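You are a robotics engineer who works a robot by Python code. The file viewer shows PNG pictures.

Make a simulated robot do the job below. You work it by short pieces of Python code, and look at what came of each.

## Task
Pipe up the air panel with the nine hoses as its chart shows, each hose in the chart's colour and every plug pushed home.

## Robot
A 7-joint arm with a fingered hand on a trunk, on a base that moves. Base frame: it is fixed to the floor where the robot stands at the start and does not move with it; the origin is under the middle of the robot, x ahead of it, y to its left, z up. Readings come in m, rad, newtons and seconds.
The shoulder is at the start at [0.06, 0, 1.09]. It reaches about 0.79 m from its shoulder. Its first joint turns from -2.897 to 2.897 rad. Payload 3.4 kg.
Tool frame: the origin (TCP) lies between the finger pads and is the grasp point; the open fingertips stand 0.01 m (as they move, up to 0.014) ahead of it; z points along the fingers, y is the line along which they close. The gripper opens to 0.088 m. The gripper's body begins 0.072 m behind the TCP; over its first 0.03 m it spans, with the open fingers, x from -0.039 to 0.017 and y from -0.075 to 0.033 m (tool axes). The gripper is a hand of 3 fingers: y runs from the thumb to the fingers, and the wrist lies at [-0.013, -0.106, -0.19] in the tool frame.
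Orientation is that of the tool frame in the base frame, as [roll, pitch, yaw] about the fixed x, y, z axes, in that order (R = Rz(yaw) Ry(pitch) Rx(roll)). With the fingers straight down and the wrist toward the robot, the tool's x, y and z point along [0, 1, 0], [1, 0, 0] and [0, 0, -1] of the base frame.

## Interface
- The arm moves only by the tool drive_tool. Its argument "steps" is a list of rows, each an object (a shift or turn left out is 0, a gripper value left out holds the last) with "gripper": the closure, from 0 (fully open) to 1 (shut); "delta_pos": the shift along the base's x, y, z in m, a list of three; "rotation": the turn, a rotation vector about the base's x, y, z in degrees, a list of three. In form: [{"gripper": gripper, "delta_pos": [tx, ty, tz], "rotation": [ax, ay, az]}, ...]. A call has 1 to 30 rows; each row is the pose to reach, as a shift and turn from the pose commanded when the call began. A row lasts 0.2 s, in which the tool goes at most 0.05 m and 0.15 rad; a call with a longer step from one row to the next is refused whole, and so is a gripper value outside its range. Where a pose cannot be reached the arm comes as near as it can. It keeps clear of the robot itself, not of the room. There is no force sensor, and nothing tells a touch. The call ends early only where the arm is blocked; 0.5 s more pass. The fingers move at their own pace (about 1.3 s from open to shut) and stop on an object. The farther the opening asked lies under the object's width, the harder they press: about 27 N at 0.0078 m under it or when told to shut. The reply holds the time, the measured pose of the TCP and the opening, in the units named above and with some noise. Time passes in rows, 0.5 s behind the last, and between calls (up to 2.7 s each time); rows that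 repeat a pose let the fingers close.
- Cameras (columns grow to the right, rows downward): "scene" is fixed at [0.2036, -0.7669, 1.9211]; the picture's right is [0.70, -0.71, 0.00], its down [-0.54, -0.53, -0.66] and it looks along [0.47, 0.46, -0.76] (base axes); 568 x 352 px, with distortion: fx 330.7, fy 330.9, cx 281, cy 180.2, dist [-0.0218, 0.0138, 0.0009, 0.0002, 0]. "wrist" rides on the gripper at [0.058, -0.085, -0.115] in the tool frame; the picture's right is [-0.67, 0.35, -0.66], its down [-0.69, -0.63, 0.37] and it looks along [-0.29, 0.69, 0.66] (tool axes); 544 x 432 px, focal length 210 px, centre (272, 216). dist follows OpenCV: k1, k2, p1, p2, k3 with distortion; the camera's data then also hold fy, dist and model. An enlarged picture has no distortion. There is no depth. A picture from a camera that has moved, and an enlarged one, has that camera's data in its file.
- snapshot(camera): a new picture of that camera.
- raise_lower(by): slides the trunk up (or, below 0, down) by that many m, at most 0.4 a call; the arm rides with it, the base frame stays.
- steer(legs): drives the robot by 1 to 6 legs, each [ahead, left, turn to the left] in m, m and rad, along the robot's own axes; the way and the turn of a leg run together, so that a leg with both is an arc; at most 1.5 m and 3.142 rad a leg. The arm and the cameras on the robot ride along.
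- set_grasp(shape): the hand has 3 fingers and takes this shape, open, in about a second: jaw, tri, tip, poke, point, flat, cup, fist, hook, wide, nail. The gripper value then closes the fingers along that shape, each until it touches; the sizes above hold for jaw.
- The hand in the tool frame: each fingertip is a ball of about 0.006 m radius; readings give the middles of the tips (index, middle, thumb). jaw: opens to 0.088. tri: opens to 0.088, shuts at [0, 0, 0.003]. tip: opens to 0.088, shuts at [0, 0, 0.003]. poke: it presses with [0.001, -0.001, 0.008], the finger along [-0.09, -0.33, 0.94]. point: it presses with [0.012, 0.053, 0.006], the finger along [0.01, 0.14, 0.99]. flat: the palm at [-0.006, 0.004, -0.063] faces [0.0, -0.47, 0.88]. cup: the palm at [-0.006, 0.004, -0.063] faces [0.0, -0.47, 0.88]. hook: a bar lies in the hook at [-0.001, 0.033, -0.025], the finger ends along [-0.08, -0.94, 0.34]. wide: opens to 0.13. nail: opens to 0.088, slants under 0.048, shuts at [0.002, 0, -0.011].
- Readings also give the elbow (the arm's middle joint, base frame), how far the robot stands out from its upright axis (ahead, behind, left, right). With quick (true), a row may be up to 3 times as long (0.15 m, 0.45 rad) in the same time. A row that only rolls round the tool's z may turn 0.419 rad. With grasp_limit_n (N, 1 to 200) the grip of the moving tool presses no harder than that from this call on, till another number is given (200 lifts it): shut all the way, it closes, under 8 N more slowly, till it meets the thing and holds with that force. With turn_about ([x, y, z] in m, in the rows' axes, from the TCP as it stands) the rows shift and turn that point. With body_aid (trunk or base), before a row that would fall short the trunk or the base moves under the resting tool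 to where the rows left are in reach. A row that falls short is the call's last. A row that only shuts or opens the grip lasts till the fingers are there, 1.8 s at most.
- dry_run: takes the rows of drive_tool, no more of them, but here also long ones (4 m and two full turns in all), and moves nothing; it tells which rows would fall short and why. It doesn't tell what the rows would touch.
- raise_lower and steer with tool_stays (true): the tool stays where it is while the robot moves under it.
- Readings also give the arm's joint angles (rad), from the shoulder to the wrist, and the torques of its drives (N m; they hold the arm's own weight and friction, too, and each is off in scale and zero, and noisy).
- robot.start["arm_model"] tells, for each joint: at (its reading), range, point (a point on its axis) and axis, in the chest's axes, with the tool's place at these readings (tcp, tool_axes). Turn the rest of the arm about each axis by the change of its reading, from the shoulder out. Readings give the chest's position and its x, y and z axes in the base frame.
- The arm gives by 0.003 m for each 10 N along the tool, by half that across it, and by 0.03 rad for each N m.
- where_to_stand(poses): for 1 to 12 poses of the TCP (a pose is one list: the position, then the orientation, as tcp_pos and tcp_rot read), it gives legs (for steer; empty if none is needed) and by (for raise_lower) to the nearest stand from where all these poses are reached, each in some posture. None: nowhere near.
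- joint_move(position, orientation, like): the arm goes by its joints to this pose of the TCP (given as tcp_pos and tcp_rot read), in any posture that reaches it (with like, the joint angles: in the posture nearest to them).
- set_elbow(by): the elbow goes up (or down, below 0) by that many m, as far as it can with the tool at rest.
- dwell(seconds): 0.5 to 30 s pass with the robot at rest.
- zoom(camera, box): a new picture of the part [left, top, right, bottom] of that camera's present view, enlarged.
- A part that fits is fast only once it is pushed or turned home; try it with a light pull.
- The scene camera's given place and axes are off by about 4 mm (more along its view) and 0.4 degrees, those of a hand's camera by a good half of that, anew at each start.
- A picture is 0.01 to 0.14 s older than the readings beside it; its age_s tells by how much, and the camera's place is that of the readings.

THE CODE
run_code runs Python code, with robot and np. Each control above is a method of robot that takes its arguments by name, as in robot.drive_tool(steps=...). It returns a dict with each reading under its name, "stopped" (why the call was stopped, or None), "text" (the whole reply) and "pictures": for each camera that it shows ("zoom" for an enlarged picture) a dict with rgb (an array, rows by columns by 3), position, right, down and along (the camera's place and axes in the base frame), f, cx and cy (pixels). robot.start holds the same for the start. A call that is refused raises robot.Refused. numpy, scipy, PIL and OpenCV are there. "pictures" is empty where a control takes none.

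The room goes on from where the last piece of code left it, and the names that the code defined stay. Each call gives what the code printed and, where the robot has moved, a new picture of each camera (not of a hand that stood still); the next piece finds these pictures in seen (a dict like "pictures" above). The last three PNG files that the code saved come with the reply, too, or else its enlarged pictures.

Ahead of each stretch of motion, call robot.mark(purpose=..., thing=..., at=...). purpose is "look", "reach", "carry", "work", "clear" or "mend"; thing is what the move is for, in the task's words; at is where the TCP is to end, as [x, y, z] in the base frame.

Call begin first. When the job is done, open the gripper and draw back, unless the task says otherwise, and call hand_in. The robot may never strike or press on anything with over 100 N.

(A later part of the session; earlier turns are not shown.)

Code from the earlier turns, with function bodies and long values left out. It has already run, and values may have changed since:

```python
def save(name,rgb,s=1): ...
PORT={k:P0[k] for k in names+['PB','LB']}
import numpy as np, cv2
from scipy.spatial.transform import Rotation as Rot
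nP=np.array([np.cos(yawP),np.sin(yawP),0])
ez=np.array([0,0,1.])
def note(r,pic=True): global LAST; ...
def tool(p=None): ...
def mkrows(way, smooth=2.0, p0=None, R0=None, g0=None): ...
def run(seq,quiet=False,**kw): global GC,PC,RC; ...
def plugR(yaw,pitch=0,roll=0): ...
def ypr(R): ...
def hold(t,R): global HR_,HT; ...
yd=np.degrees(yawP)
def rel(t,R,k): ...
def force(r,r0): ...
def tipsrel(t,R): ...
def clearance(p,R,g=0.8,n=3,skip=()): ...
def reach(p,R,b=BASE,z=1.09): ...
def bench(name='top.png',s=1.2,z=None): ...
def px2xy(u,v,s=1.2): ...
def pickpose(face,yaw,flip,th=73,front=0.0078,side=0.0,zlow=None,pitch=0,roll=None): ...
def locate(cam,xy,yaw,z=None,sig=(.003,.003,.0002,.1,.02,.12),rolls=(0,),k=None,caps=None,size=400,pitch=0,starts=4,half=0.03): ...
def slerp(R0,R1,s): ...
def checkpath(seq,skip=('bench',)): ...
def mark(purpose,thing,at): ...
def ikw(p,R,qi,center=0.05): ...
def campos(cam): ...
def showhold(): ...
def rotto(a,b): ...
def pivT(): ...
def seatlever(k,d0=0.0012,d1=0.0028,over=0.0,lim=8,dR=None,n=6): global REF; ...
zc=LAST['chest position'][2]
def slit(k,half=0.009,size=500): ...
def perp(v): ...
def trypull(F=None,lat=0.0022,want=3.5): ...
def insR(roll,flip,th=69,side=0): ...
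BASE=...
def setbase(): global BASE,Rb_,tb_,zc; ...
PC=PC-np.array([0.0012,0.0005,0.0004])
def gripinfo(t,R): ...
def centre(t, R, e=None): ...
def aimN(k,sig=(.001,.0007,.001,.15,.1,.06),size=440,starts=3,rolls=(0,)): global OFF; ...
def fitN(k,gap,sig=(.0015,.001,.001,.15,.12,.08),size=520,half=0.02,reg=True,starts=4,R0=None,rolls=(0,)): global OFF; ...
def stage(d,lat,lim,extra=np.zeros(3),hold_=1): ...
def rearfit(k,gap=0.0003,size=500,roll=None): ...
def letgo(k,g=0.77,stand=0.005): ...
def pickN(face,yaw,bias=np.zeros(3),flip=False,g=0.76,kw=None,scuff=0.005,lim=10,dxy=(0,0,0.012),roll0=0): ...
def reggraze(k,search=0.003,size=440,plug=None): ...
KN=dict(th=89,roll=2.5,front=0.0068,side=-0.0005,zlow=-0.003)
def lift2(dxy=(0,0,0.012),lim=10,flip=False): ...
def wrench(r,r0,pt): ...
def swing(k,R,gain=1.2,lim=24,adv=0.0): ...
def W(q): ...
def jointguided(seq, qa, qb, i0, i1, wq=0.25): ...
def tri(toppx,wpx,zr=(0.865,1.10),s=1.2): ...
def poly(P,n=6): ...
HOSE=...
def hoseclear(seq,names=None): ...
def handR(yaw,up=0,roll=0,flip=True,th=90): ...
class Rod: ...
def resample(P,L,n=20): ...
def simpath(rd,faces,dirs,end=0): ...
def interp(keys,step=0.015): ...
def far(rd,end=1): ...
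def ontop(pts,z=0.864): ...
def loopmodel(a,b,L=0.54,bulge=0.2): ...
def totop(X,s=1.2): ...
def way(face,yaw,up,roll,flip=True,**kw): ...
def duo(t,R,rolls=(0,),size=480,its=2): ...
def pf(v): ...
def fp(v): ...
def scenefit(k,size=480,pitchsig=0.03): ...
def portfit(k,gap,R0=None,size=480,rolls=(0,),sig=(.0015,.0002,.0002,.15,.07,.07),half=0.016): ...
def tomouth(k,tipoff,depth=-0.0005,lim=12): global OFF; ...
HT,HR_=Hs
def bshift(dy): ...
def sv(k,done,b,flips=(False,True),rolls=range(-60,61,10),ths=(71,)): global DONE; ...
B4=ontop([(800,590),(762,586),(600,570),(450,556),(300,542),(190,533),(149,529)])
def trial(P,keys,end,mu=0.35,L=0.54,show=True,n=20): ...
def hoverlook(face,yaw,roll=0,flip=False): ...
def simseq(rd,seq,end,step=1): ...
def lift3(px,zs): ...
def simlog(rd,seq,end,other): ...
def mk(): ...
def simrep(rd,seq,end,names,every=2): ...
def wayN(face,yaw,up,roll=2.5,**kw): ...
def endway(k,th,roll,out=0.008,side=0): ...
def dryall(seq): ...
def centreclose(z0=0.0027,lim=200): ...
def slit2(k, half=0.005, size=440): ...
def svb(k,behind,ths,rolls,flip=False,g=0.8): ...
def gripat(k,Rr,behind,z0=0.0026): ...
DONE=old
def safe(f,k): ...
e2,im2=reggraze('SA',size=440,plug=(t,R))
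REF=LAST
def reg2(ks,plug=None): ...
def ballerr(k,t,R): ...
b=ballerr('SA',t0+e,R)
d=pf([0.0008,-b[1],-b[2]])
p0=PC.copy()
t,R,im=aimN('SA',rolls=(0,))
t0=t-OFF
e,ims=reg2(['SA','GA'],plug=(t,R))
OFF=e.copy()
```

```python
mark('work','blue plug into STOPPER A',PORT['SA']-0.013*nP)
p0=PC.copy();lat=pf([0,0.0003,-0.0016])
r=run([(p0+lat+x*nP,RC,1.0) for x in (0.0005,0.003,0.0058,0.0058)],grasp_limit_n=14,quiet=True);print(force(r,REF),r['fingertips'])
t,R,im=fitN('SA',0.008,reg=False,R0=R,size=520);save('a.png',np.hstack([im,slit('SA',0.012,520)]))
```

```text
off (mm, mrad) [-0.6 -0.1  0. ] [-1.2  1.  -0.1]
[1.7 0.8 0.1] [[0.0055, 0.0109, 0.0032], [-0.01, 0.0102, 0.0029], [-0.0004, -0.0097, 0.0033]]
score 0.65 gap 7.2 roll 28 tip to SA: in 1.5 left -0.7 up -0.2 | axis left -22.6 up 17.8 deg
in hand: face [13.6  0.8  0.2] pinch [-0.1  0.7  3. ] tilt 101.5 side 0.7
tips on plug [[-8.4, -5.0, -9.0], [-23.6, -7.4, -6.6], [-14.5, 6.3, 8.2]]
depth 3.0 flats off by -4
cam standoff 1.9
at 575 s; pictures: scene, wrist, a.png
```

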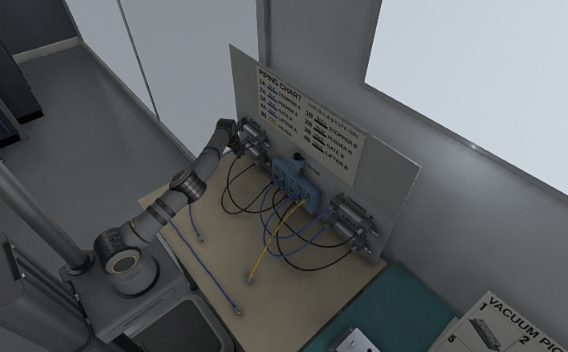

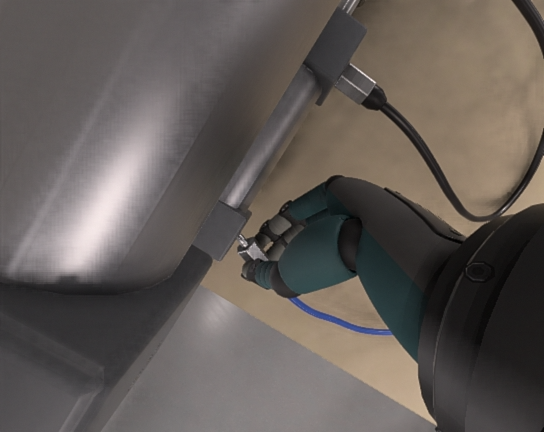

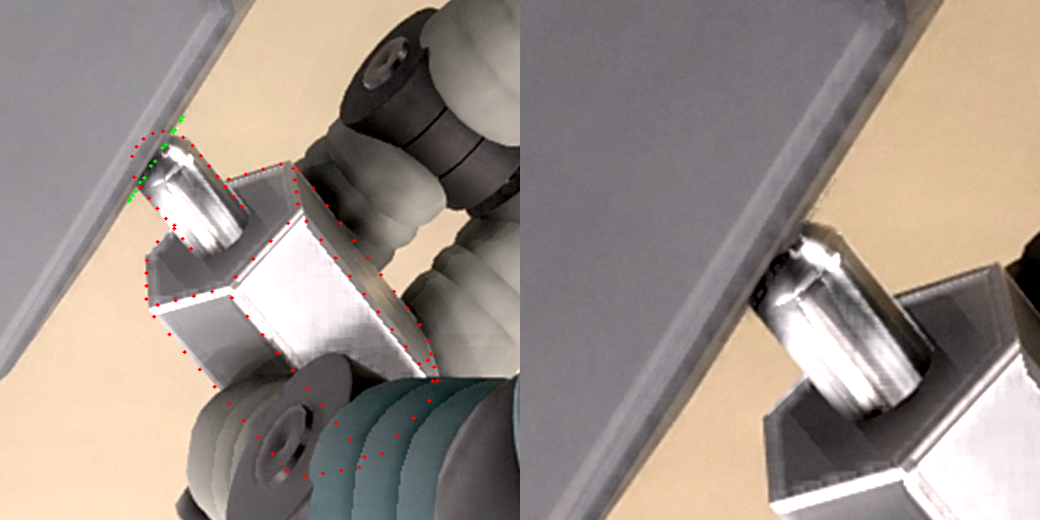

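```python
def lever(R,frac=1.0,pre=0.0012,feed_=0.0012,over=0.0,lim=10,n=5):
    # swing the grip about the pin's tip until the plug lies along the port's axis
    a=R[:,0];pv,s=pivT();Lr=s+0.009;ang=np.arccos(a@nP);w=perp(a);p0=PC.copy();seq=[(p0+pre*nP,RC,1.0)] if pre>0 else []
    for f in np.linspace(0,1,n+1)[1:]:
        b=ang-(ang*frac+np.radians(over))*f;a2=np.cos(b)*nP+np.sin(b)*w;seq.append((p0+Lr*(a-a2)+(pre+feed_*f)*nP,RC,1.0))
    print('hand moves',(fp(seq[-1][0]-p0)*1e3).round(1));r=run(seq+[seq[-1]],grasp_limit_n=lim,quiet=True);print('force',force(r,REF),r['fingertips']);return r
r=lever(R,frac=0.75,pre=0.0016,feed_=0.0012,lim=10,n=4)
Rg_=Rot.from_rotvec(Rot.from_matrix(rotto(R[:,0],nP)).as_rotvec()*0.6).as_matrix()@R
t,R,im=fitN('SA',0.0072,reg=False,R0=Rg_,size=520,sig=(.0015,.001,.001,.15,.15,.15));save('a.png',np.hstack([im,slit('SA',0.012,520)]))
```

```text
hand moves [ 0.3 -5.9  4.7]
 off (mm, mrad) [-0.5  2.7 -2.5] [0.  2.5 3.9]
force [ 3.6 -2.9  4.3] [[0.0063, 0.0108, 0.0041], [-0.0087, 0.0104, 0.0036], [-0.0005, -0.0097, 0.0035]]
score 0.66 gap 6.3 roll 27 tip to SA: in 3.1 left 0.4 up -0.5 | axis left -13.8 up 13.2 deg
in hand: face [13.3  0.3  3.5] pinch [-0.7  0.6  3.9] tilt 91.5 side -1.2
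tips on plug [[-7.2, -6.1, -8.3], [-22.2, -6.4, -7.2], [-13.6, 6.1, 8.3]]
depth 3.9 flats off by -6
cam standoff 1.3
at 577 s; pictures: scene, wrist, a.png
```

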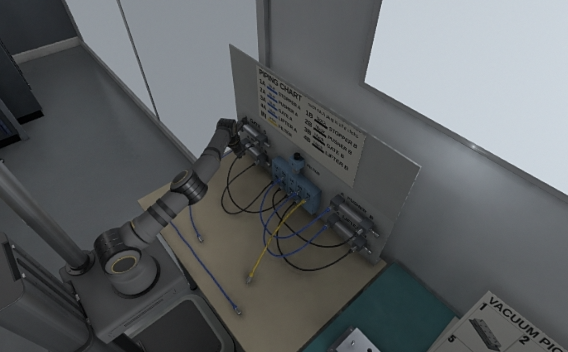

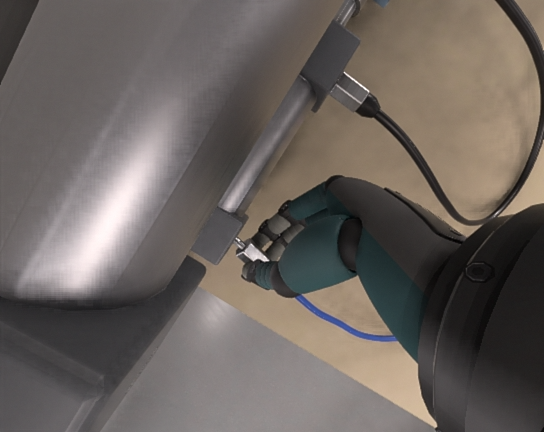

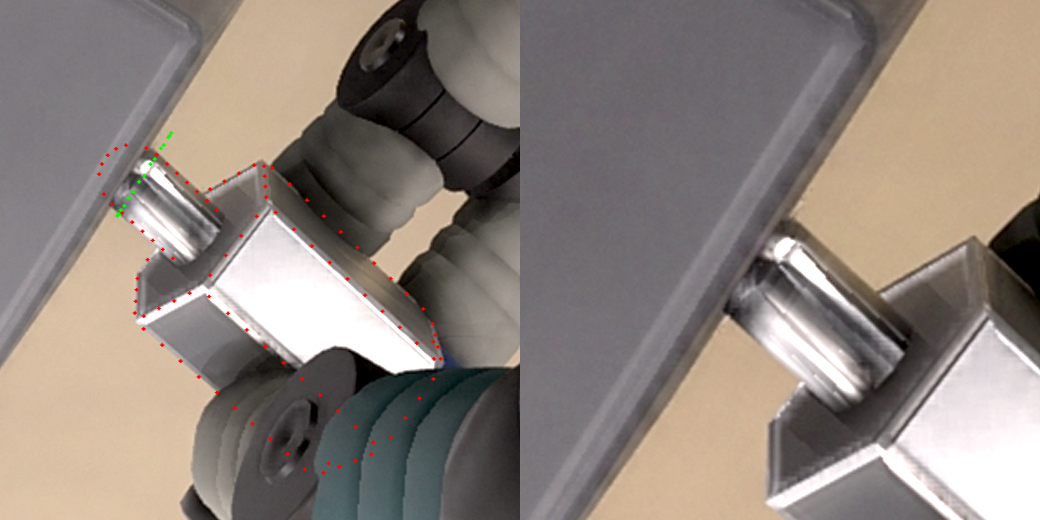

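```python
r=lever(R,frac=0.85,pre=0.0,feed_=0.0022,lim=8,n=4)
Rg_=Rot.from_rotvec(Rot.from_matrix(rotto(R[:,0],nP)).as_rotvec()*0.85).as_matrix()@R
t,R,im=fitN('SA',0.0064,reg=False,R0=Rg_,size=520,sig=(.0015,.001,.001,.15,.15,.15));save('a.png',np.hstack([im,slit('SA',0.012,520)]))
```

```text
hand moves [ 1.1 -4.1  3.9]
 off (mm, mrad) [-1.1  1.7 -2.5] [-1.4  1.5  2.1]
force [ 4.3 -2.6  3.5] [[0.0049, 0.0106, 0.0043], [-0.0108, 0.0106, 0.0027], [0.0003, -0.0102, 0.0035]]
score 0.62 gap 6.1 roll 28 tip to SA: in 3.8 left -0.6 up -0.5 | axis left -5.3 up 4.4 deg
in hand: face [11.8  0.4  6.9] pinch [-1.9  0.4  4.2] tilt 79.1 side 0.0
tips on plug [[-7.3, -7.5, -7.1], [-23.0, -6.4, -8.0], [-12.0, 5.9, 8.8]]
depth 4.6 flats off by -7
cam standoff 0.9
at 578 s; pictures: scene, wrist, a.png
```

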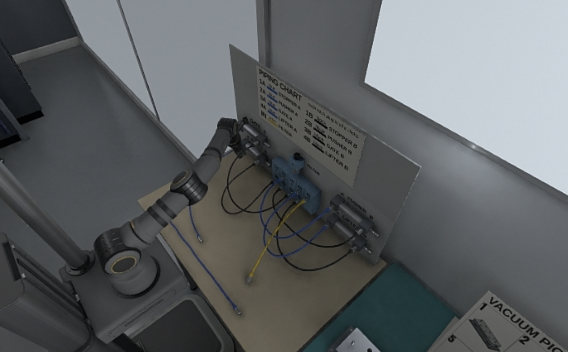

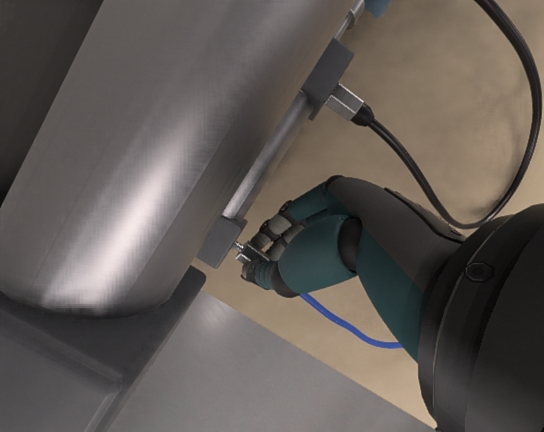

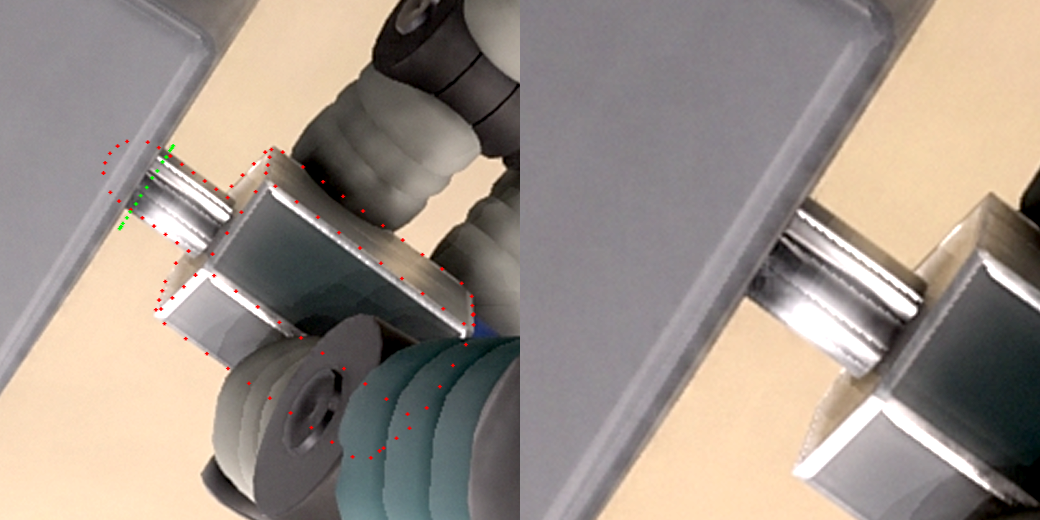

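```python
r=run([(PC+0.0009*perp(R[:,0]),RC,1.0)]*2,grasp_limit_n=12,quiet=True)
r=stage(0.0062,0.0012,24)
t,R,im=fitN('SA',0.0045,reg=False,R0=plugR(yd,0,28),size=520);save('a.png',np.hstack([im,slit('SA',0.012,520)]))
```

```text
off (mm, mrad) [-0.5  2.1 -3.9] [-1.2  0.7  3.8]
 off (mm, mrad) [-2.8  0.6 -1.8] [-0.6  4.4  3.9]
force [11.2  0.4  2.9] [[0.0042, 0.0111, 0.0043], [-0.009, 0.0109, 0.0025], [-0.0008, -0.0093, 0.0019]]
score 0.66 gap 3.1 roll 28 tip to SA: in 6.9 left -0.3 up -1.0 | axis left -1.4 up -0.8 deg
in hand: face [9.8 1.3 8. ] pinch [-3.5  0.9  3.9] tilt 72.8 side 1.5
tips on plug [[-6.2, -7.9, -6.4], [-19.4, -6.3, -7.9], [-12.2, 4.6, 9.6]]
depth 5.0 flats off by -8
cam standoff -4.2
at 579 s; pictures: scene, wrist, a.png
```

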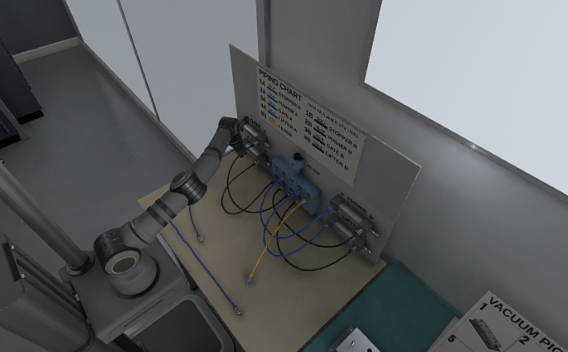

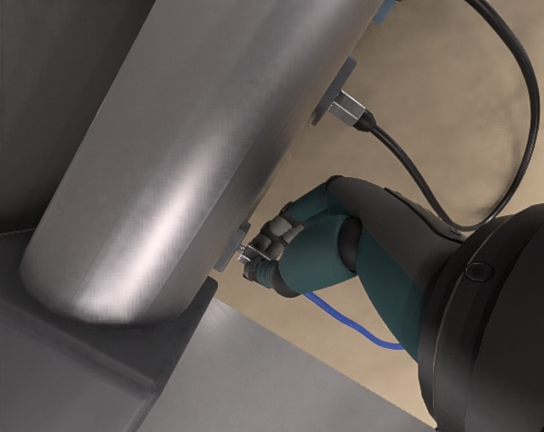

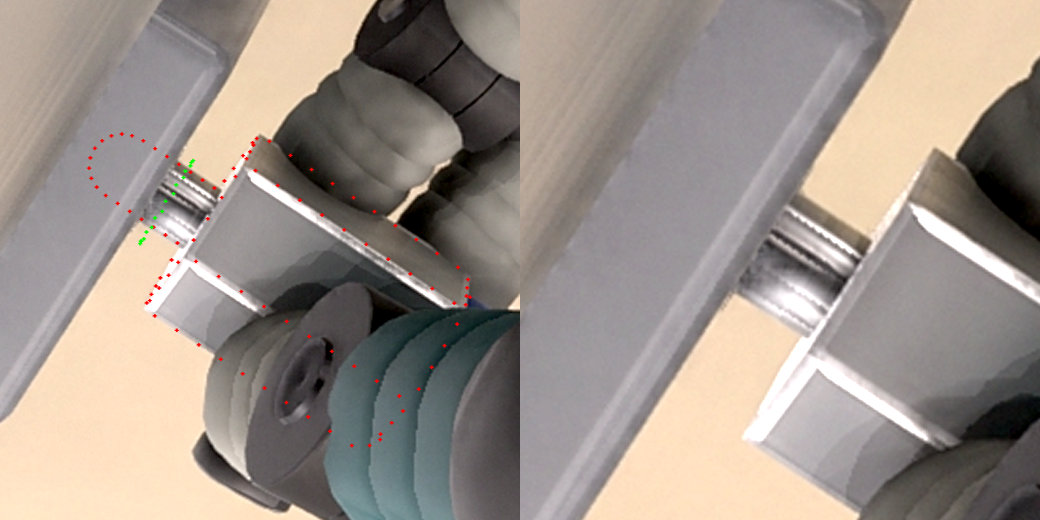

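```python
r=stage(0.0078,0.0016,200,extra=-0.0008*perp(-RC[:,2]))
im=rearfit('SA',0.0,size=520,roll=28);save('a.png',np.hstack([im,slit('SA',0.012,520)]));tp,Rt=tool();print(clearance(tp,Rt,0.85,4))
```

```text
off (mm, mrad) [-5.  -0.3 -2.1] [-4.3  9.5  4.9]
force [18.1  3.9  5.4] [[0.0051, 0.0113, 0.0035], [-0.0091, 0.0121, 0.003], [-0.0023, -0.0073, 0.0015]]
standoff -10.6 score 0.00 gap 0.0 roll 28 tip to SA: in 10.0 left -0.0 up 0.0 | axis left -0.0 up 0.0 deg
tips on plug [[-3.3, -8.1, -6.3], [-17.0, -5.8, -9.3], [-10.9, 4.1, 7.7]]
cam standoff -10.6
[('finger-SA', 0.5), ('finger-Sbarrel', 1.1), ('thumb-SA', 4.4), ('cam-plate', 7.4)]
at 581 s; pictures: scene, wrist, a.png
```

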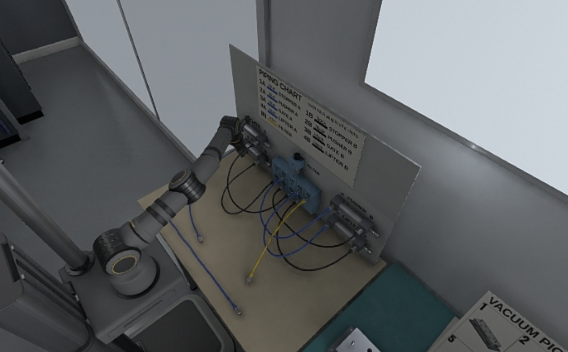

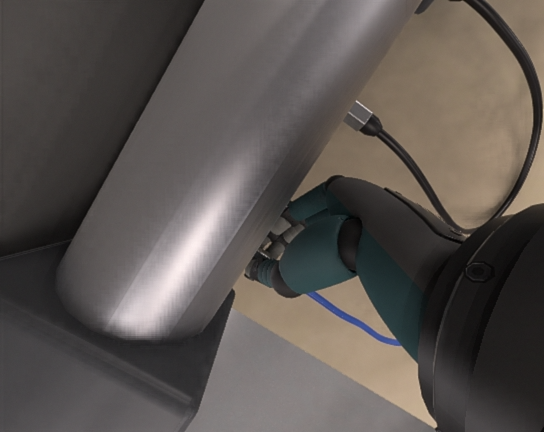

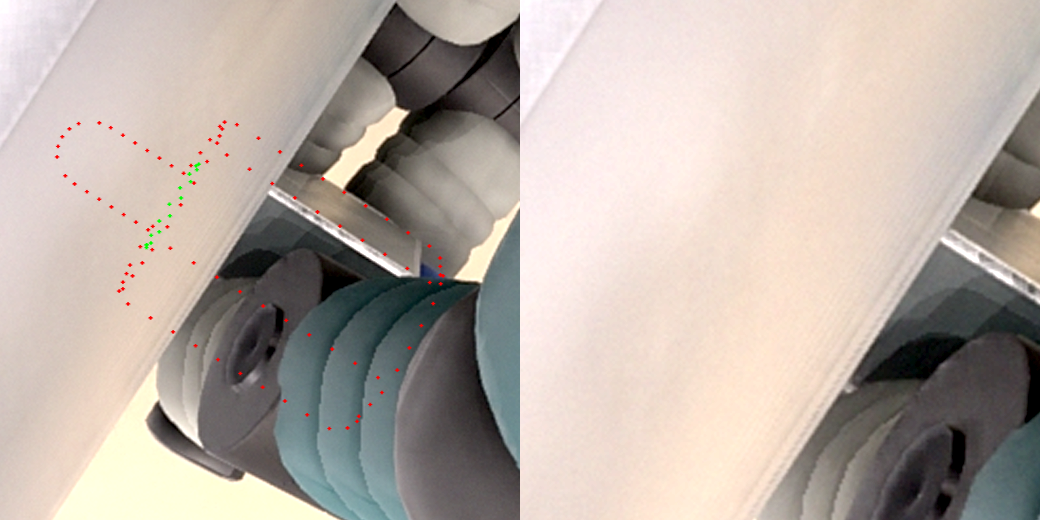

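```python
r=trypull(lat=0.0028,want=4.5)
r=letgo('SA');OFF=np.zeros(3)
save('a.png',np.hstack([slit('SA',0.009,440),safe(slit2,'SA'),safe(slit2,'SB')]));bench()
```

```text
off (mm, mrad) [ 3.2 -0.7 -0.5] [ 0.4 -0.8  0.4]
pull [-2.5 -2.8  0.6]
 off (mm, mrad) [ 0.8  0.3 -0.8] [-1.5 -0.3 -0.5]
cam standoff 7.5
at 583 s; pictures: scene, wrist, a.png, top.png
```

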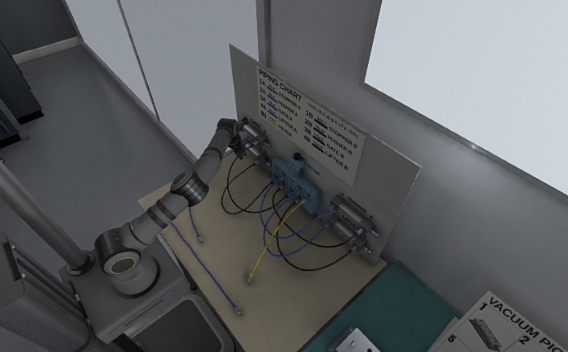

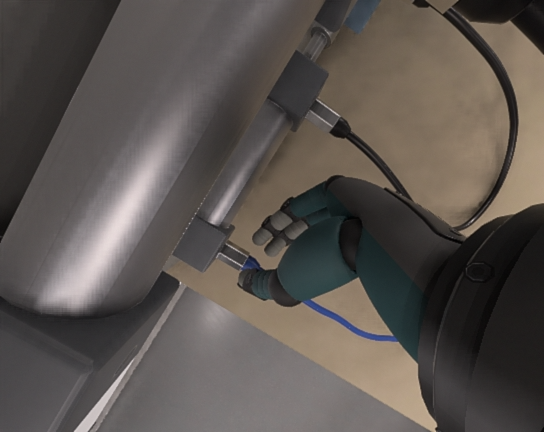

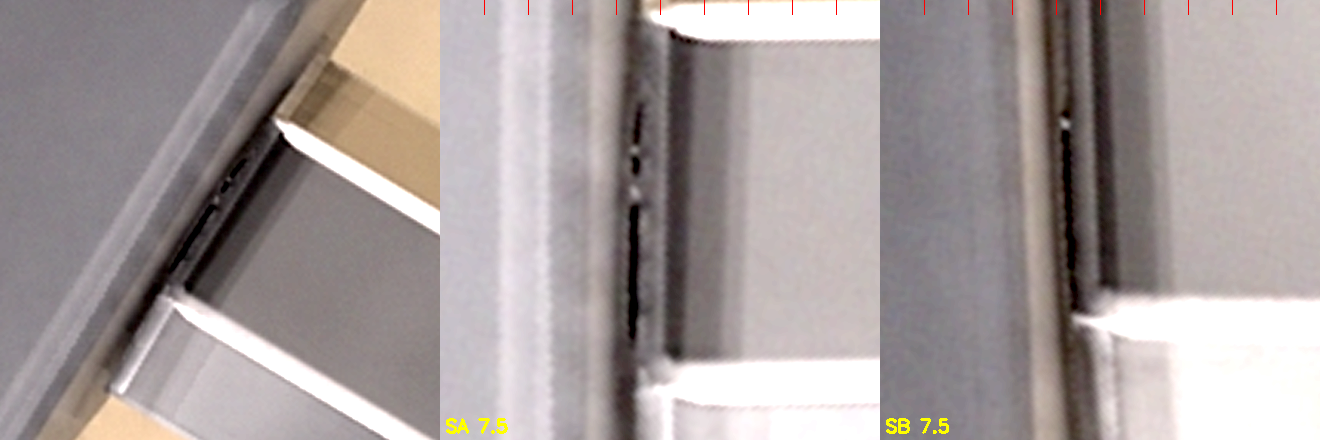

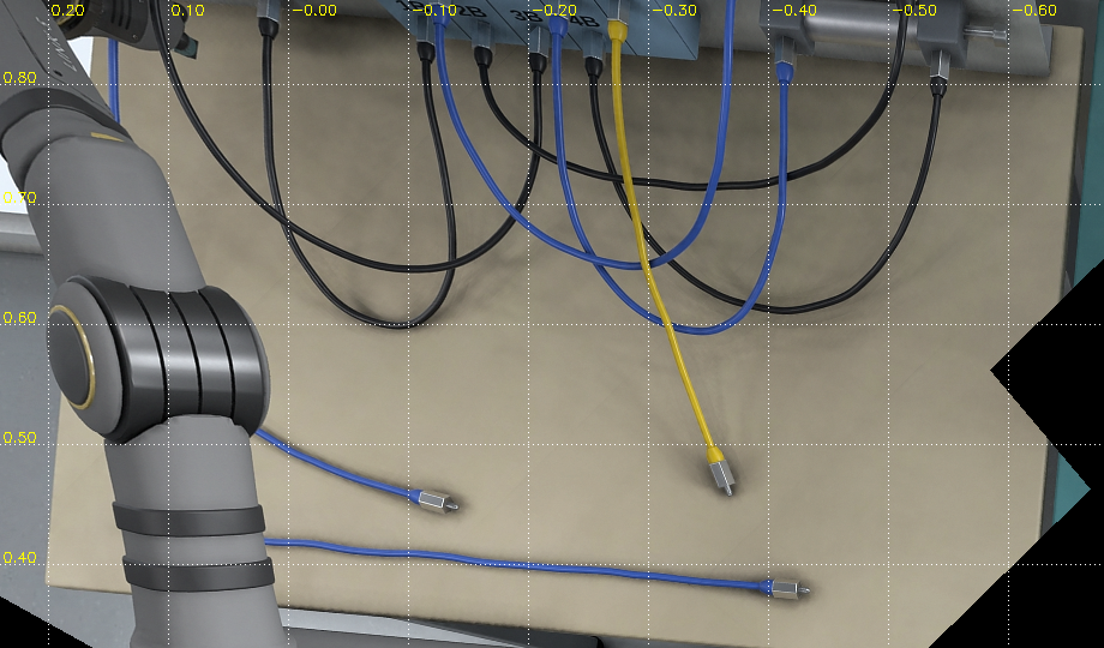

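```python
DONE.append('SA')
t,R,im=locate('scene',px2xy(432,502),-103,rolls=(0,15,30,45),size=440);face,yaw,hroll=t.copy(),ypr(R)[0],ypr(R)[2];save('a.png',im)
pg,Rg=pickpose(face,yaw,False,**dict(KN,front=0.0085));ph=pg+0.035*ez
HOSE['B2']=poly([PORT['SA']-0.03*nP,(0.72,0.088,0.925),(0.64,0.085,0.885),(0.56,0.055,0.866),(0.50,0.0,0.864)],6)
p1=PC-0.025*RC[:,2]-0.02*nP
def via(*pts):
    return mkrows([dict(p=p1,v=0.02)]+[dict(p=np.array(p),R=slerp(RC,Rg,f)) for p,f in pts]+[dict(p=ph,R=Rg,v=0.022,g=0.76)])
for pts in ([((0.64,0.04,1.03),0.25),(ph+np.array([0.02,0.02,0.05]),0.9)],[((0.62,0.04,1.03),0.1),((0.48,-0.08,1.0),0.55),(ph+np.array([0.0,0.0,0.03]),0.95)]):
    seq=via(*pts);print(len(seq),dryall(seq+[(pg,Rg,0.76)]),hoseclear(seq[2:],['K1','K3','B2','Y']))
    q=np.array(LAST['joint angles']);o=[]
    for p,Rr,g in seq[::3]+[(pg,Rg,0)]: q,e=ikw(p,Rr,q,center=0.0);o.append(q.round(1).tolist()+[round(e,3)])
    print(o)
```

```text
scene face [ 0.4501 -0.133   0.8676] ypr [-103.9    0.3   -3.4] score 0.59
19 every row is in reach (0.0067, 1, 'palm', 'K3')
[[0.2, 1.1, 1.1, 1.1, -1.0, 1.1, 2.5, np.float64(0.0)], [0.4, 0.9, 1.2, 1.4, -0.9, 1.1, 2.8, np.float64(0.0)], [0.5, 0.5, 1.1, 1.7, -0.5, 1.2, 3.0, np.float64(0.0)], [0.1, 0.2, 0.5, 1.9, -0.1, 1.2, 3.0, np.float64(0.006)], [-0.5, 0.2, -0.2, 2.0, 0.1, 1.3, 3.0, np.float64(0.028)], [-1.1, 0.4, -1.0, 2.1, 0.4, 1.4, 3.0, np.float64(0.002)], [-1.0, 0.5, -1.0, 2.2, 0.5, 1.3, 3.0, np.float64(0.0)], [-0.9, 0.7, -0.9, 2.2, 0.6, 1.3, 2.9, np.float64(0.0)]]
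21 every row is in reach (0.0038, 1, 'palm', 'K3')
[[0.2, 1.2, 1.1, 1.0, -1.0, 1.1, 2.5, np.float64(0.0)], [0.4, 0.9, 1.2, 1.5, -0.9, 1.0, 2.7, np.float64(0.0)], [0.8, 0.6, 1.5, 1.9, -0.7, 1.0, 2.9, np.float64(0.0)], [1.2, 0.4, 1.7, 2.1, -0.4, 1.1, 3.0, np.float64(0.0)], [2.0, 0.2, 2.3, 2.3, -0.1, 1.2, 3.0, np.float64(0.002)], [1.9, -0.1, 2.1, 2.2, 0.1, 1.3, 3.0, np.float64(0.01)], [2.1, -0.5, 2.1, 2.2, 0.4, 1.4, 2.9, np.float64(0.0)], [2.2, -0.7, 2.2, 2.2, 0.6, 1.3, 2.9, np.float64(0.0)]]
at 583 s; pictures: scene, wrist, a.png
```

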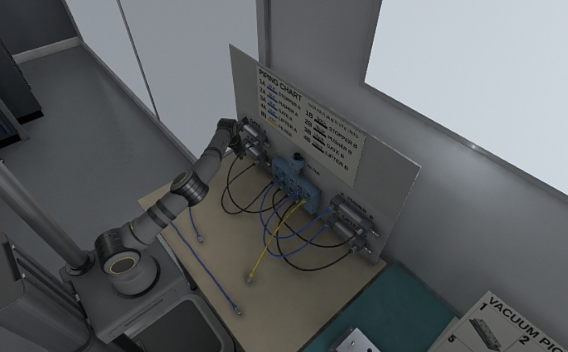

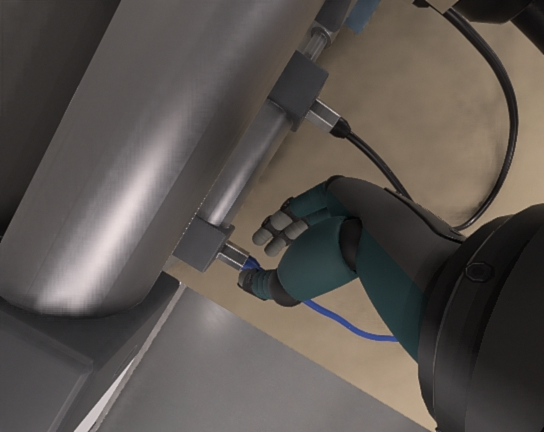

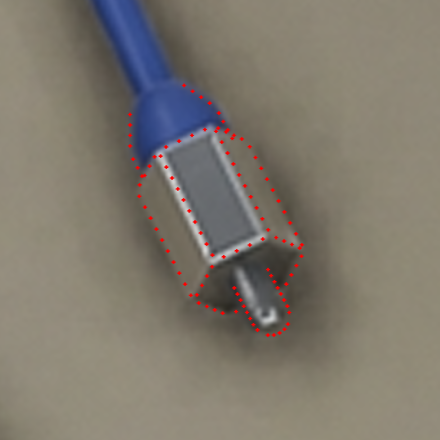

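```python
p1=PC-0.014*RC[:,2]-0.02*nP+0.012*ez
seq=via(((0.68,0.09,1.02),0.25),((0.56,-0.02,1.02),0.68),(ph+np.array([0.015,0.012,0.035]),0.95));tx=dryall(seq+[(pg,Rg,0.76)]);hc=hoseclear(seq[2:],['K1','K3','B2','Y']);print(len(seq),tx,hc);checkpath(seq)
q=np.array(LAST['joint angles']);o=[]
for p,Rr,g in seq[::3]+[(pg,Rg,0)]: q,e=ikw(p,Rr,q,center=0.0);o.append(q.round(1).tolist()+[round(float(e),3)])
print(o)
if 'every row' in tx and hc[0]>0.015:
    mark('reach','free plug of the blue hose for 1A',pg);r=run(seq)
    t2,y2,r2,bias,im2=hoverlook(face,yaw,0);save('a.png',im2)
```

```text
19 every row is in reach (0.0177, 0, 'palm', 'K3')
19 rows; least clearance (0, ('finger-plugSA', 18.8)) every row is in reach
[[0.2, 1.2, 1.1, 1.0, -1.0, 1.1, 2.5, 0.0], [0.3, 1.0, 1.1, 1.3, -0.9, 1.2, 2.8, 0.0], [0.0, 0.6, 0.7, 1.5, -0.4, 1.2, 3.0, 0.001], [-0.4, 0.3, 0.1, 1.6, 0.0, 1.3, 3.0, 0.006], [-1.0, 0.3, -0.7, 1.8, 0.3, 1.5, 3.0, 0.012], [-1.1, 0.4, -1.0, 2.1, 0.4, 1.4, 3.0, 0.0], [-1.0, 0.5, -1.0, 2.2, 0.5, 1.4, 2.9, 0.0], [-0.9, 0.7, -0.9, 2.2, 0.6, 1.3, 2.9, 0.0]]
t 587.1 stopped None tcp [0.4511, -0.122, 0.9029] open 0.0188 tips [[0.0062, 0.0156, 0.0039], [-0.0089, 0.0159, 0.004], [0.0006, -0.0179, 0.0037]] 
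 q [-0.932, 0.531, -0.939, 2.157, 0.463, 1.339, 2.962] tau [0.27, -6.33, -2.03, -2.38, -0.08, 0.3, -0.02] elbow [0.3368, -0.0301, 1.3031] trunk [-0.563, 0.027]
 off (mm, mrad) [-1.8 -1.1  0.2] [-1.  -1.8  3.1]
wrist face [ 0.4487 -0.1338  0.8676] ypr [-107.6   -0.     0.5] score 0.51
bias [-1.8 -1.1  0.2] face diff [-1.4 -0.8 -0. ]
at 587 s; pictures: scene, wrist, a.png
```

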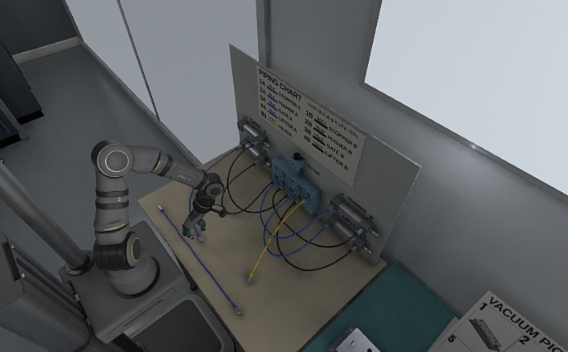

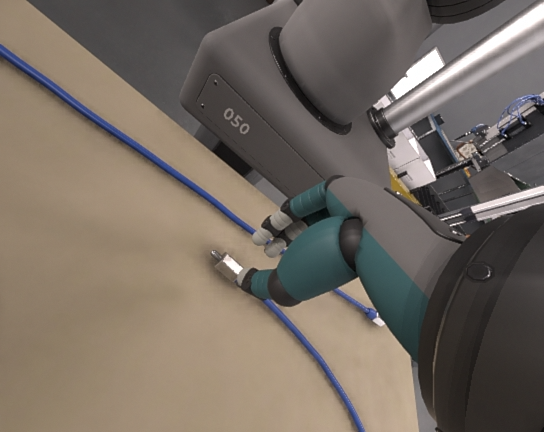

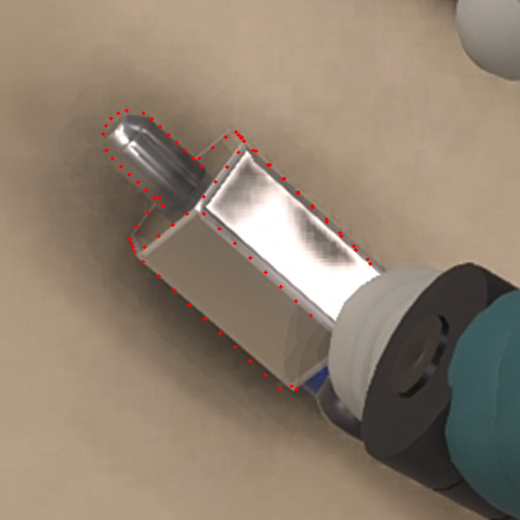

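```python
t,R,im0=pickN(t2,-106.0,bias=bias*0.85,kw=dict(KN,front=0.0088));t,s=centre(t,R,np.zeros(3));hold(t,R);tipsrel(t,R);gripinfo(t,R);save('a.png',im0);print(LAST['fingertips'])
```

```text
off (mm, mrad) [-1.2 -2.   1.5] [1.7 2.  4.7]
open 0.0097
score 0.56 [ 0.4479 -0.1352  0.8677] [-104.5   -3.1  -12.9]
in hand: face [14.5 -0.5  2.4] pinch [ 0.5 -0.2  2.9] tilt 92.1 side -1.4
tips on plug [[-9.7, -10.6, -0.5], [-23.2, -10.0, 1.1], [-14.5, 11.7, 1.2]]
depth 3.0 flats off by -15
tips on plug [[-9.9, -10.9, -1.1], [-23.4, -10.4, 0.5], [-14.7, 11.3, 0.7]]
depth 2.4 flats off by -15
[[0.0051, 0.0103, 0.0029], [-0.0085, 0.01, 0.0018], [-0.0003, -0.0119, 0.0022]]
at 590 s; pictures: scene, wrist, a.png
```

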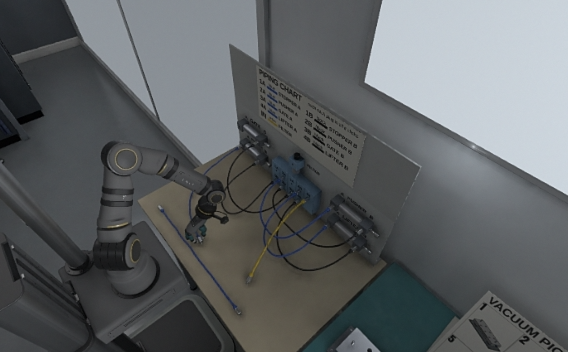

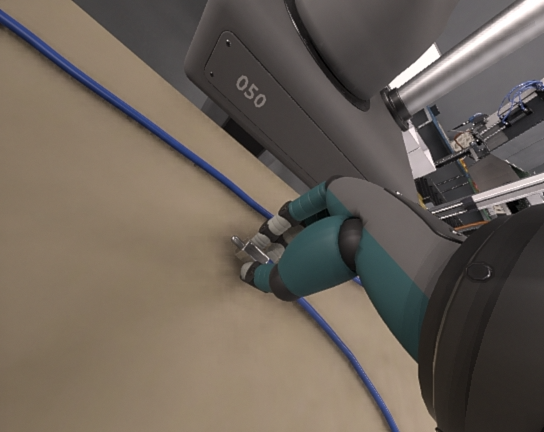

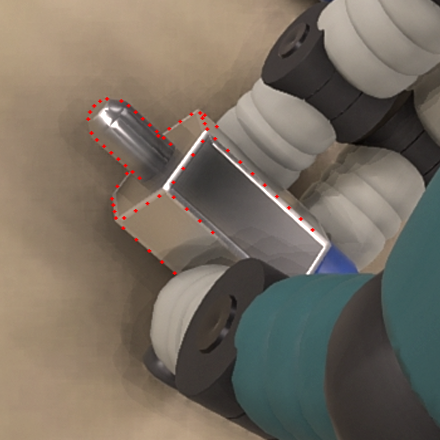

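```python
mark('carry','blue hose plug to 1A',PORT['1A']-0.014*nP)
t,R,im=lift2(dxy=(0.004,0,0.012));showhold();save('a.png',im)
def leverclear(k,th,roll,tilt=98):
    Rr=insR(roll,False,th);o=[]
    for ang,dep,face_ in ((tilt-th,-0.003,0.014),(tilt-th,0.002,0.014),((tilt-th)/2,0.003,0.013),(0,0.004,0.012),(0,0.010,0.010)):
        a=Rot.from_rotvec(-np.radians(ang)*perp(-Rr[:,1])).apply(nP)
        if a@(-Rr[:,2])<nP@(-Rr[:,2]): a=Rot.from_rotvec(np.radians(ang)*perp(-Rr[:,1])).apply(nP)
        p=PORT[k]+dep*nP-(0.01+face_)*a-Rr@np.array([0,0.0005,0.003])
        c=[x for x in clearance(p,Rr,0.87,8) if x[0].split('-')[0] not in('finger','thumb') or x[0].split('-')[1] not in (k,'valve','filter')][0];o.append('%s %.0f'%c)
    print(k,th,roll,o,'reach %.3f'%reach(p+0.007*nP,Rr,BASE,zc))
for th in (69,73):
    for roll in (-15,-8,0,8): leverclear('1A',th,roll)
```

```text
off (mm, mrad) [-0.1  0.1 -0.7] [ 1.9 -1.9  2.8]
open 0.0094 [[0.0051, 0.0103, 0.0029], [-0.0085, 0.01, 0.0018], [-0.0003, -0.0119, 0.0022]]
score 0.60 [ 0.453  -0.1331  0.8892] [-106.1   -4.   -12.5]
in hand: face [14.5 -0.5  1.8] pinch [ 0.5 -0.6  2.5] tilt 93.1 side 0.1
tips on plug [[-9.5, -10.9, -1.2], [-23.0, -10.7, 0.6], [-14.9, 11.2, 0.7]]
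depth 2.4 flats off by -15
in hand: face [14.5 -0.6  1.6] pinch [ 0.6 -0.6  2.4] tilt 93.1 side 0.1
1A 69 -15 ['cam-GB 6', 'cam-GB 1', 'cam-GB 5', 'flange-hoseGB 6', 'flange-hoseGB 4'] reach 0.541
1A 69 -8 ['finger-hose2A 2', 'finger-plug2A -1', 'finger-plug2A 4', 'finger-plug2A 8', 'finger-plug2A 7'] reach 0.537
1A 69 0 ['finger-hose2A -4', 'finger-hose2A -4', 'finger-plug2A -0', 'finger-plug2A 4', 'finger-plug2A 2'] reach 0.533
1A 69 8 ['finger-plug2A -8', 'finger-plug2A -8', 'finger-hose2A -3', 'finger-plug2A -1', 'finger-plug2A -3'] reach 0.529
1A 73 -15 ['cam-GB -2', 'cam-GB -2', 'cam-GB 3', 'flange-hoseGB 4', 'flange-hoseGB 2'] reach 0.554
1A 73 -8 ['finger-plug2A 4', 'finger-plug2A 0', 'finger-plug2A 5', 'finger-plug2A 8', 'cam-plate 8'] reach 0.550
1A 73 0 ['finger-plug2A -1', 'finger-plug2A -3', 'finger-plug2A 0', 'finger-plug2A 4', 'finger-plug2A 4'] reach 0.546
1A 73 8 ['finger-plug2A -6', 'finger-plug2A -6', 'finger-plug2A -3', 'finger-plug2A -1', 'finger-plug2A -2'] reach 0.542
at 591 s; pictures: scene, wrist, a.png
```

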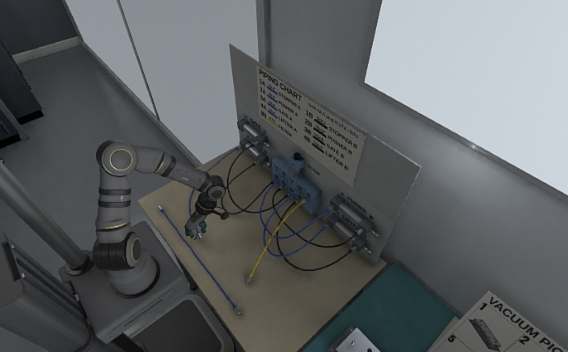

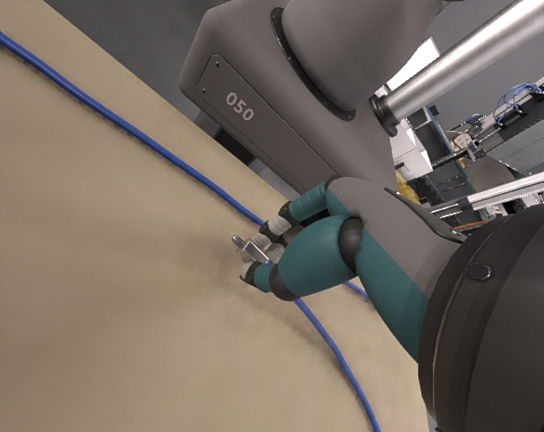

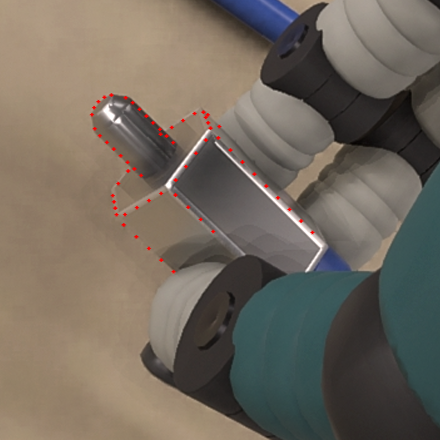

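```python
import inspect
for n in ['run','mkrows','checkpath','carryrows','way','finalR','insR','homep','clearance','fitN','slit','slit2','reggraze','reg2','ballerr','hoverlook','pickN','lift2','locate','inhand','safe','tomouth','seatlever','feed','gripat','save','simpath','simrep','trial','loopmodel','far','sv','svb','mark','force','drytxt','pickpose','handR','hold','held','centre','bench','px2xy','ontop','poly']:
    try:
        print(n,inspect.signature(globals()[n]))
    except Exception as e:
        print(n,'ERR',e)
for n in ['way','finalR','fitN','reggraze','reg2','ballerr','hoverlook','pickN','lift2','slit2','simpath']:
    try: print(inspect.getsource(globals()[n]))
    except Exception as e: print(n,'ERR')
print({k:(v.shape,v[0].round(3),v[-1].round(3)) for k,v in HOSE.items()})
print(HT,HR_,KN,B4)
r=robot.snapshot(camera='scene');from PIL import Image
Image.fromarray(r['pictures']['scene']['rgb']).resize((1420,880),Image.LANCZOS).save('s.png')
r=robot.snapshot(camera='wrist');Image.fromarray(r['pictures']['wrist']['rgb']).resize((1088,864),Image.LANCZOS).save('w.png')
```

```text
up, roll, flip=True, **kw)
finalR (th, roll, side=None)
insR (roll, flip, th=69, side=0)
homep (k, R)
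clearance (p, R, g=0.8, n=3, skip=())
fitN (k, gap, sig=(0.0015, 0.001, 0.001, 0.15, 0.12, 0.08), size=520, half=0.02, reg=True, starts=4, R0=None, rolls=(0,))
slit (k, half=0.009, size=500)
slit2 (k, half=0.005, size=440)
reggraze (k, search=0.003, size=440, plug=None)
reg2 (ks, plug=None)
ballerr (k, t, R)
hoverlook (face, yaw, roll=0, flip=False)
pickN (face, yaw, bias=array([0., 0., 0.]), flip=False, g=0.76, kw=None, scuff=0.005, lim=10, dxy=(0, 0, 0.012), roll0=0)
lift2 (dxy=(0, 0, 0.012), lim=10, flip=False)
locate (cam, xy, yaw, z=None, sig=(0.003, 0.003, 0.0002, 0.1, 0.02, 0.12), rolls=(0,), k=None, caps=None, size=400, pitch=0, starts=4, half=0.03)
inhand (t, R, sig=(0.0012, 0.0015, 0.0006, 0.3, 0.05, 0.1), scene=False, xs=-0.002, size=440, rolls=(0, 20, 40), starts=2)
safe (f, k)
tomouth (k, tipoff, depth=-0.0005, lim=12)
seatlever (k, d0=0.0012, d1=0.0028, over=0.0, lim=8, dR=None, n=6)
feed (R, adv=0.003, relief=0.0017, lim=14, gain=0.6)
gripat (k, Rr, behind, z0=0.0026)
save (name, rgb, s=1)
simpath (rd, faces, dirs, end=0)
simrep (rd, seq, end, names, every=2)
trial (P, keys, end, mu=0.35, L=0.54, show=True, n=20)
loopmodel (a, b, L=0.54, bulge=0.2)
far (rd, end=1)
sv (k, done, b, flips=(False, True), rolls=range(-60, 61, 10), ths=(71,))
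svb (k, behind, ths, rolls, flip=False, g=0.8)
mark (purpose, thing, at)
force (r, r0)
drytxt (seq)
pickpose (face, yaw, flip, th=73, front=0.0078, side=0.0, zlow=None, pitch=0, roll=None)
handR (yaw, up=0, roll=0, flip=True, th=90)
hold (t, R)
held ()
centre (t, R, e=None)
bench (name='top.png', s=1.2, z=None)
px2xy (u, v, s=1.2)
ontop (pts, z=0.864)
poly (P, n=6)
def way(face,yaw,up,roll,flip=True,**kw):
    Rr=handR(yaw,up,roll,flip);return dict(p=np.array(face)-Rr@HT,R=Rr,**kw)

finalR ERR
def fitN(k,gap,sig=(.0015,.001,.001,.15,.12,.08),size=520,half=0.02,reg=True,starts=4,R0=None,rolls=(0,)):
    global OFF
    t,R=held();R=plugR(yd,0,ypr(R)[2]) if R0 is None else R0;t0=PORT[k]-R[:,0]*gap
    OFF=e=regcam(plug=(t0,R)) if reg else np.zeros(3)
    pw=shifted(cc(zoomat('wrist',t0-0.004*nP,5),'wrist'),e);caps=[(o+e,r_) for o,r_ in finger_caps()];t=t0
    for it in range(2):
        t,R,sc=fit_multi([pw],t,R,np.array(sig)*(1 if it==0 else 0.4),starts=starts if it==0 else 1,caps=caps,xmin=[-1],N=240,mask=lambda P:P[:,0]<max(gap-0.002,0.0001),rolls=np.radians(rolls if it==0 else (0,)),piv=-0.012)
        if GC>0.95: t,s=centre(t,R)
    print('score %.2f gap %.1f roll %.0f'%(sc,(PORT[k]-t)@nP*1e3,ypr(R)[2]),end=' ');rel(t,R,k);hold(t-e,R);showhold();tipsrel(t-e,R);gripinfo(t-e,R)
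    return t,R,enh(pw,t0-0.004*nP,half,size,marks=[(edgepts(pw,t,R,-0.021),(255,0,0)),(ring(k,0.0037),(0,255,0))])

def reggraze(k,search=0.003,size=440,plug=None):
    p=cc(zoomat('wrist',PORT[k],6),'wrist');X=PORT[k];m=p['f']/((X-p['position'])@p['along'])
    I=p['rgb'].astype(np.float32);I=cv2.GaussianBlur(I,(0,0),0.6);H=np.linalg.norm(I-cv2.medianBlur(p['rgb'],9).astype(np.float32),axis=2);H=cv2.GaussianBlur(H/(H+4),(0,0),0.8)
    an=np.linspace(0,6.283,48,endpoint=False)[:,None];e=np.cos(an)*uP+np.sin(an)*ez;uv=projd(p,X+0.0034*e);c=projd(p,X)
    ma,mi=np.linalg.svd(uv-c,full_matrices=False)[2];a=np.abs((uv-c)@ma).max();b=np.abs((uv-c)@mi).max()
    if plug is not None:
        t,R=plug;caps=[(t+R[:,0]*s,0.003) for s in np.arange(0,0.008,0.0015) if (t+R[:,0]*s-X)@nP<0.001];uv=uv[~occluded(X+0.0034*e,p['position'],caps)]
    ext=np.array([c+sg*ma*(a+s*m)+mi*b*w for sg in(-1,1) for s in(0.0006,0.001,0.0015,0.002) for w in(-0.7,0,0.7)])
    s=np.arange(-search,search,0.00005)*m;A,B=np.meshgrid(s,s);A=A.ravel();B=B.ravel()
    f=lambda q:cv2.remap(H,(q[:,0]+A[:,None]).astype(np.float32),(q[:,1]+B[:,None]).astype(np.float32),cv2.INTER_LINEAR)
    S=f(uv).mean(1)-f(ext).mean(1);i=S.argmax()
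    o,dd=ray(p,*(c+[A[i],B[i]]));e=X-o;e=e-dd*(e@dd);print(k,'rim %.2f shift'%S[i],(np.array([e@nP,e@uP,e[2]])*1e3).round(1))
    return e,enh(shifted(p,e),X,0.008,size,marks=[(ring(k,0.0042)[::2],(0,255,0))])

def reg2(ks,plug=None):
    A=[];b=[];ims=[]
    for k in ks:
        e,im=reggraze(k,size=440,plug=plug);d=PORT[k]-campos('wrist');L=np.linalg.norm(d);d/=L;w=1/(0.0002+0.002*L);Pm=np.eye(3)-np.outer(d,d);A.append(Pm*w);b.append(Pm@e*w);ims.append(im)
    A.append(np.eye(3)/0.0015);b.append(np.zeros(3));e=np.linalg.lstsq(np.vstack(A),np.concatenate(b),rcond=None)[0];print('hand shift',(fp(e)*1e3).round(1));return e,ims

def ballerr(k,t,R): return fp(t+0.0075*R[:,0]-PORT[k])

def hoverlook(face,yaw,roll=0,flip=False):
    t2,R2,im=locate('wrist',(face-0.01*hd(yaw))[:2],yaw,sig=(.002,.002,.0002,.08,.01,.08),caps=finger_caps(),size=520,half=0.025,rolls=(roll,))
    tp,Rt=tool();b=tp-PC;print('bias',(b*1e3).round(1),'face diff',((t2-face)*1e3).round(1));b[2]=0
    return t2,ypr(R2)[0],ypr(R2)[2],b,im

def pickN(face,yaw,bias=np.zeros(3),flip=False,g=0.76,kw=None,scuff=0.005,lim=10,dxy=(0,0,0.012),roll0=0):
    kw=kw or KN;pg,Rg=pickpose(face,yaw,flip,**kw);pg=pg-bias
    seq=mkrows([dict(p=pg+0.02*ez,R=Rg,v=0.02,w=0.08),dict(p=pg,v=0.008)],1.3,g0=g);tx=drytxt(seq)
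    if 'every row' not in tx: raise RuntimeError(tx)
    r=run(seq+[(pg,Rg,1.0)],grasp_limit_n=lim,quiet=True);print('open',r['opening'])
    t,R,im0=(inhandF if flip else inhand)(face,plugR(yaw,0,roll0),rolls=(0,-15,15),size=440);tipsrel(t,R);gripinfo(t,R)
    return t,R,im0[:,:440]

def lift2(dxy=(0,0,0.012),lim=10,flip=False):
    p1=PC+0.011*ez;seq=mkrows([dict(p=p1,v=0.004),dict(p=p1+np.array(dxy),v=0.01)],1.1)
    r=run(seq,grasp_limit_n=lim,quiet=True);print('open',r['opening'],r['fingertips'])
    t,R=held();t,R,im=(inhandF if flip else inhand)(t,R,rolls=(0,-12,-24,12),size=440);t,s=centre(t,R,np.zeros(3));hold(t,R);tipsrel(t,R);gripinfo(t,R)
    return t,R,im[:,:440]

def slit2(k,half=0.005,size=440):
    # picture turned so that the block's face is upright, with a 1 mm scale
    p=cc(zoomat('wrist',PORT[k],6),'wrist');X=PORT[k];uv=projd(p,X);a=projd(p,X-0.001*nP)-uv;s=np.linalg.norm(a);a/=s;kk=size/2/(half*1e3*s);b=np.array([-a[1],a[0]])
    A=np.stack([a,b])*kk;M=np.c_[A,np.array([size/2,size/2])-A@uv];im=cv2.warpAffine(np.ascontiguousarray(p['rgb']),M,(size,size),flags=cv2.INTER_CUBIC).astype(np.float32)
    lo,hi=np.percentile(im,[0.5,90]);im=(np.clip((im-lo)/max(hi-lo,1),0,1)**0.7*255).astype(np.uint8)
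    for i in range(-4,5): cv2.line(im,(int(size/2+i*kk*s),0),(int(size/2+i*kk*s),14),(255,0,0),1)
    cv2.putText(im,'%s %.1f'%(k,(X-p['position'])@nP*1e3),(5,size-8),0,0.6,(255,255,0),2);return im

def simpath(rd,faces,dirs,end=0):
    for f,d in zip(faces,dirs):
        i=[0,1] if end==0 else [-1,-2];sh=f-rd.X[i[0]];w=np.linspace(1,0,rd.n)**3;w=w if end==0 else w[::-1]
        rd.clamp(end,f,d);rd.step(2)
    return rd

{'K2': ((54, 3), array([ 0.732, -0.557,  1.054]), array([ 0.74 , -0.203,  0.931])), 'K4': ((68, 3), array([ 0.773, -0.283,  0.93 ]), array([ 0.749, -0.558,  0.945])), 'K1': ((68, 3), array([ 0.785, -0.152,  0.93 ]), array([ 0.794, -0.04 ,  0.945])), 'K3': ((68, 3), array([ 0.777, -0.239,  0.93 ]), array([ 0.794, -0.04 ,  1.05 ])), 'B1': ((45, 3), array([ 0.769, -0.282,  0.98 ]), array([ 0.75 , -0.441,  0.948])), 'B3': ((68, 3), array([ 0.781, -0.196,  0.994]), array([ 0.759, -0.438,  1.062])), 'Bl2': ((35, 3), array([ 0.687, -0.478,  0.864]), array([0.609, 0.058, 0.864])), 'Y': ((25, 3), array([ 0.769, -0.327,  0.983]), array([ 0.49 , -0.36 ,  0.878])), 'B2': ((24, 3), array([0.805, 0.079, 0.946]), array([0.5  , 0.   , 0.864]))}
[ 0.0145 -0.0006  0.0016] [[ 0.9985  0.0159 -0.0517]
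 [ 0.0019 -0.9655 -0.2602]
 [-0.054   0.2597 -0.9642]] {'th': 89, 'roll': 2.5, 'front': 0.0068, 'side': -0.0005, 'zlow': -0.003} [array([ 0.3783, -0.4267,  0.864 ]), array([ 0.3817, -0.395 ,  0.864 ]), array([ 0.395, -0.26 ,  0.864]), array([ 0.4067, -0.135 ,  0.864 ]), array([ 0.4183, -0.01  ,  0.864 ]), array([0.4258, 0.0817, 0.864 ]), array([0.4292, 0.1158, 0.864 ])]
at 591 s; pictures: s.png, w.png
```

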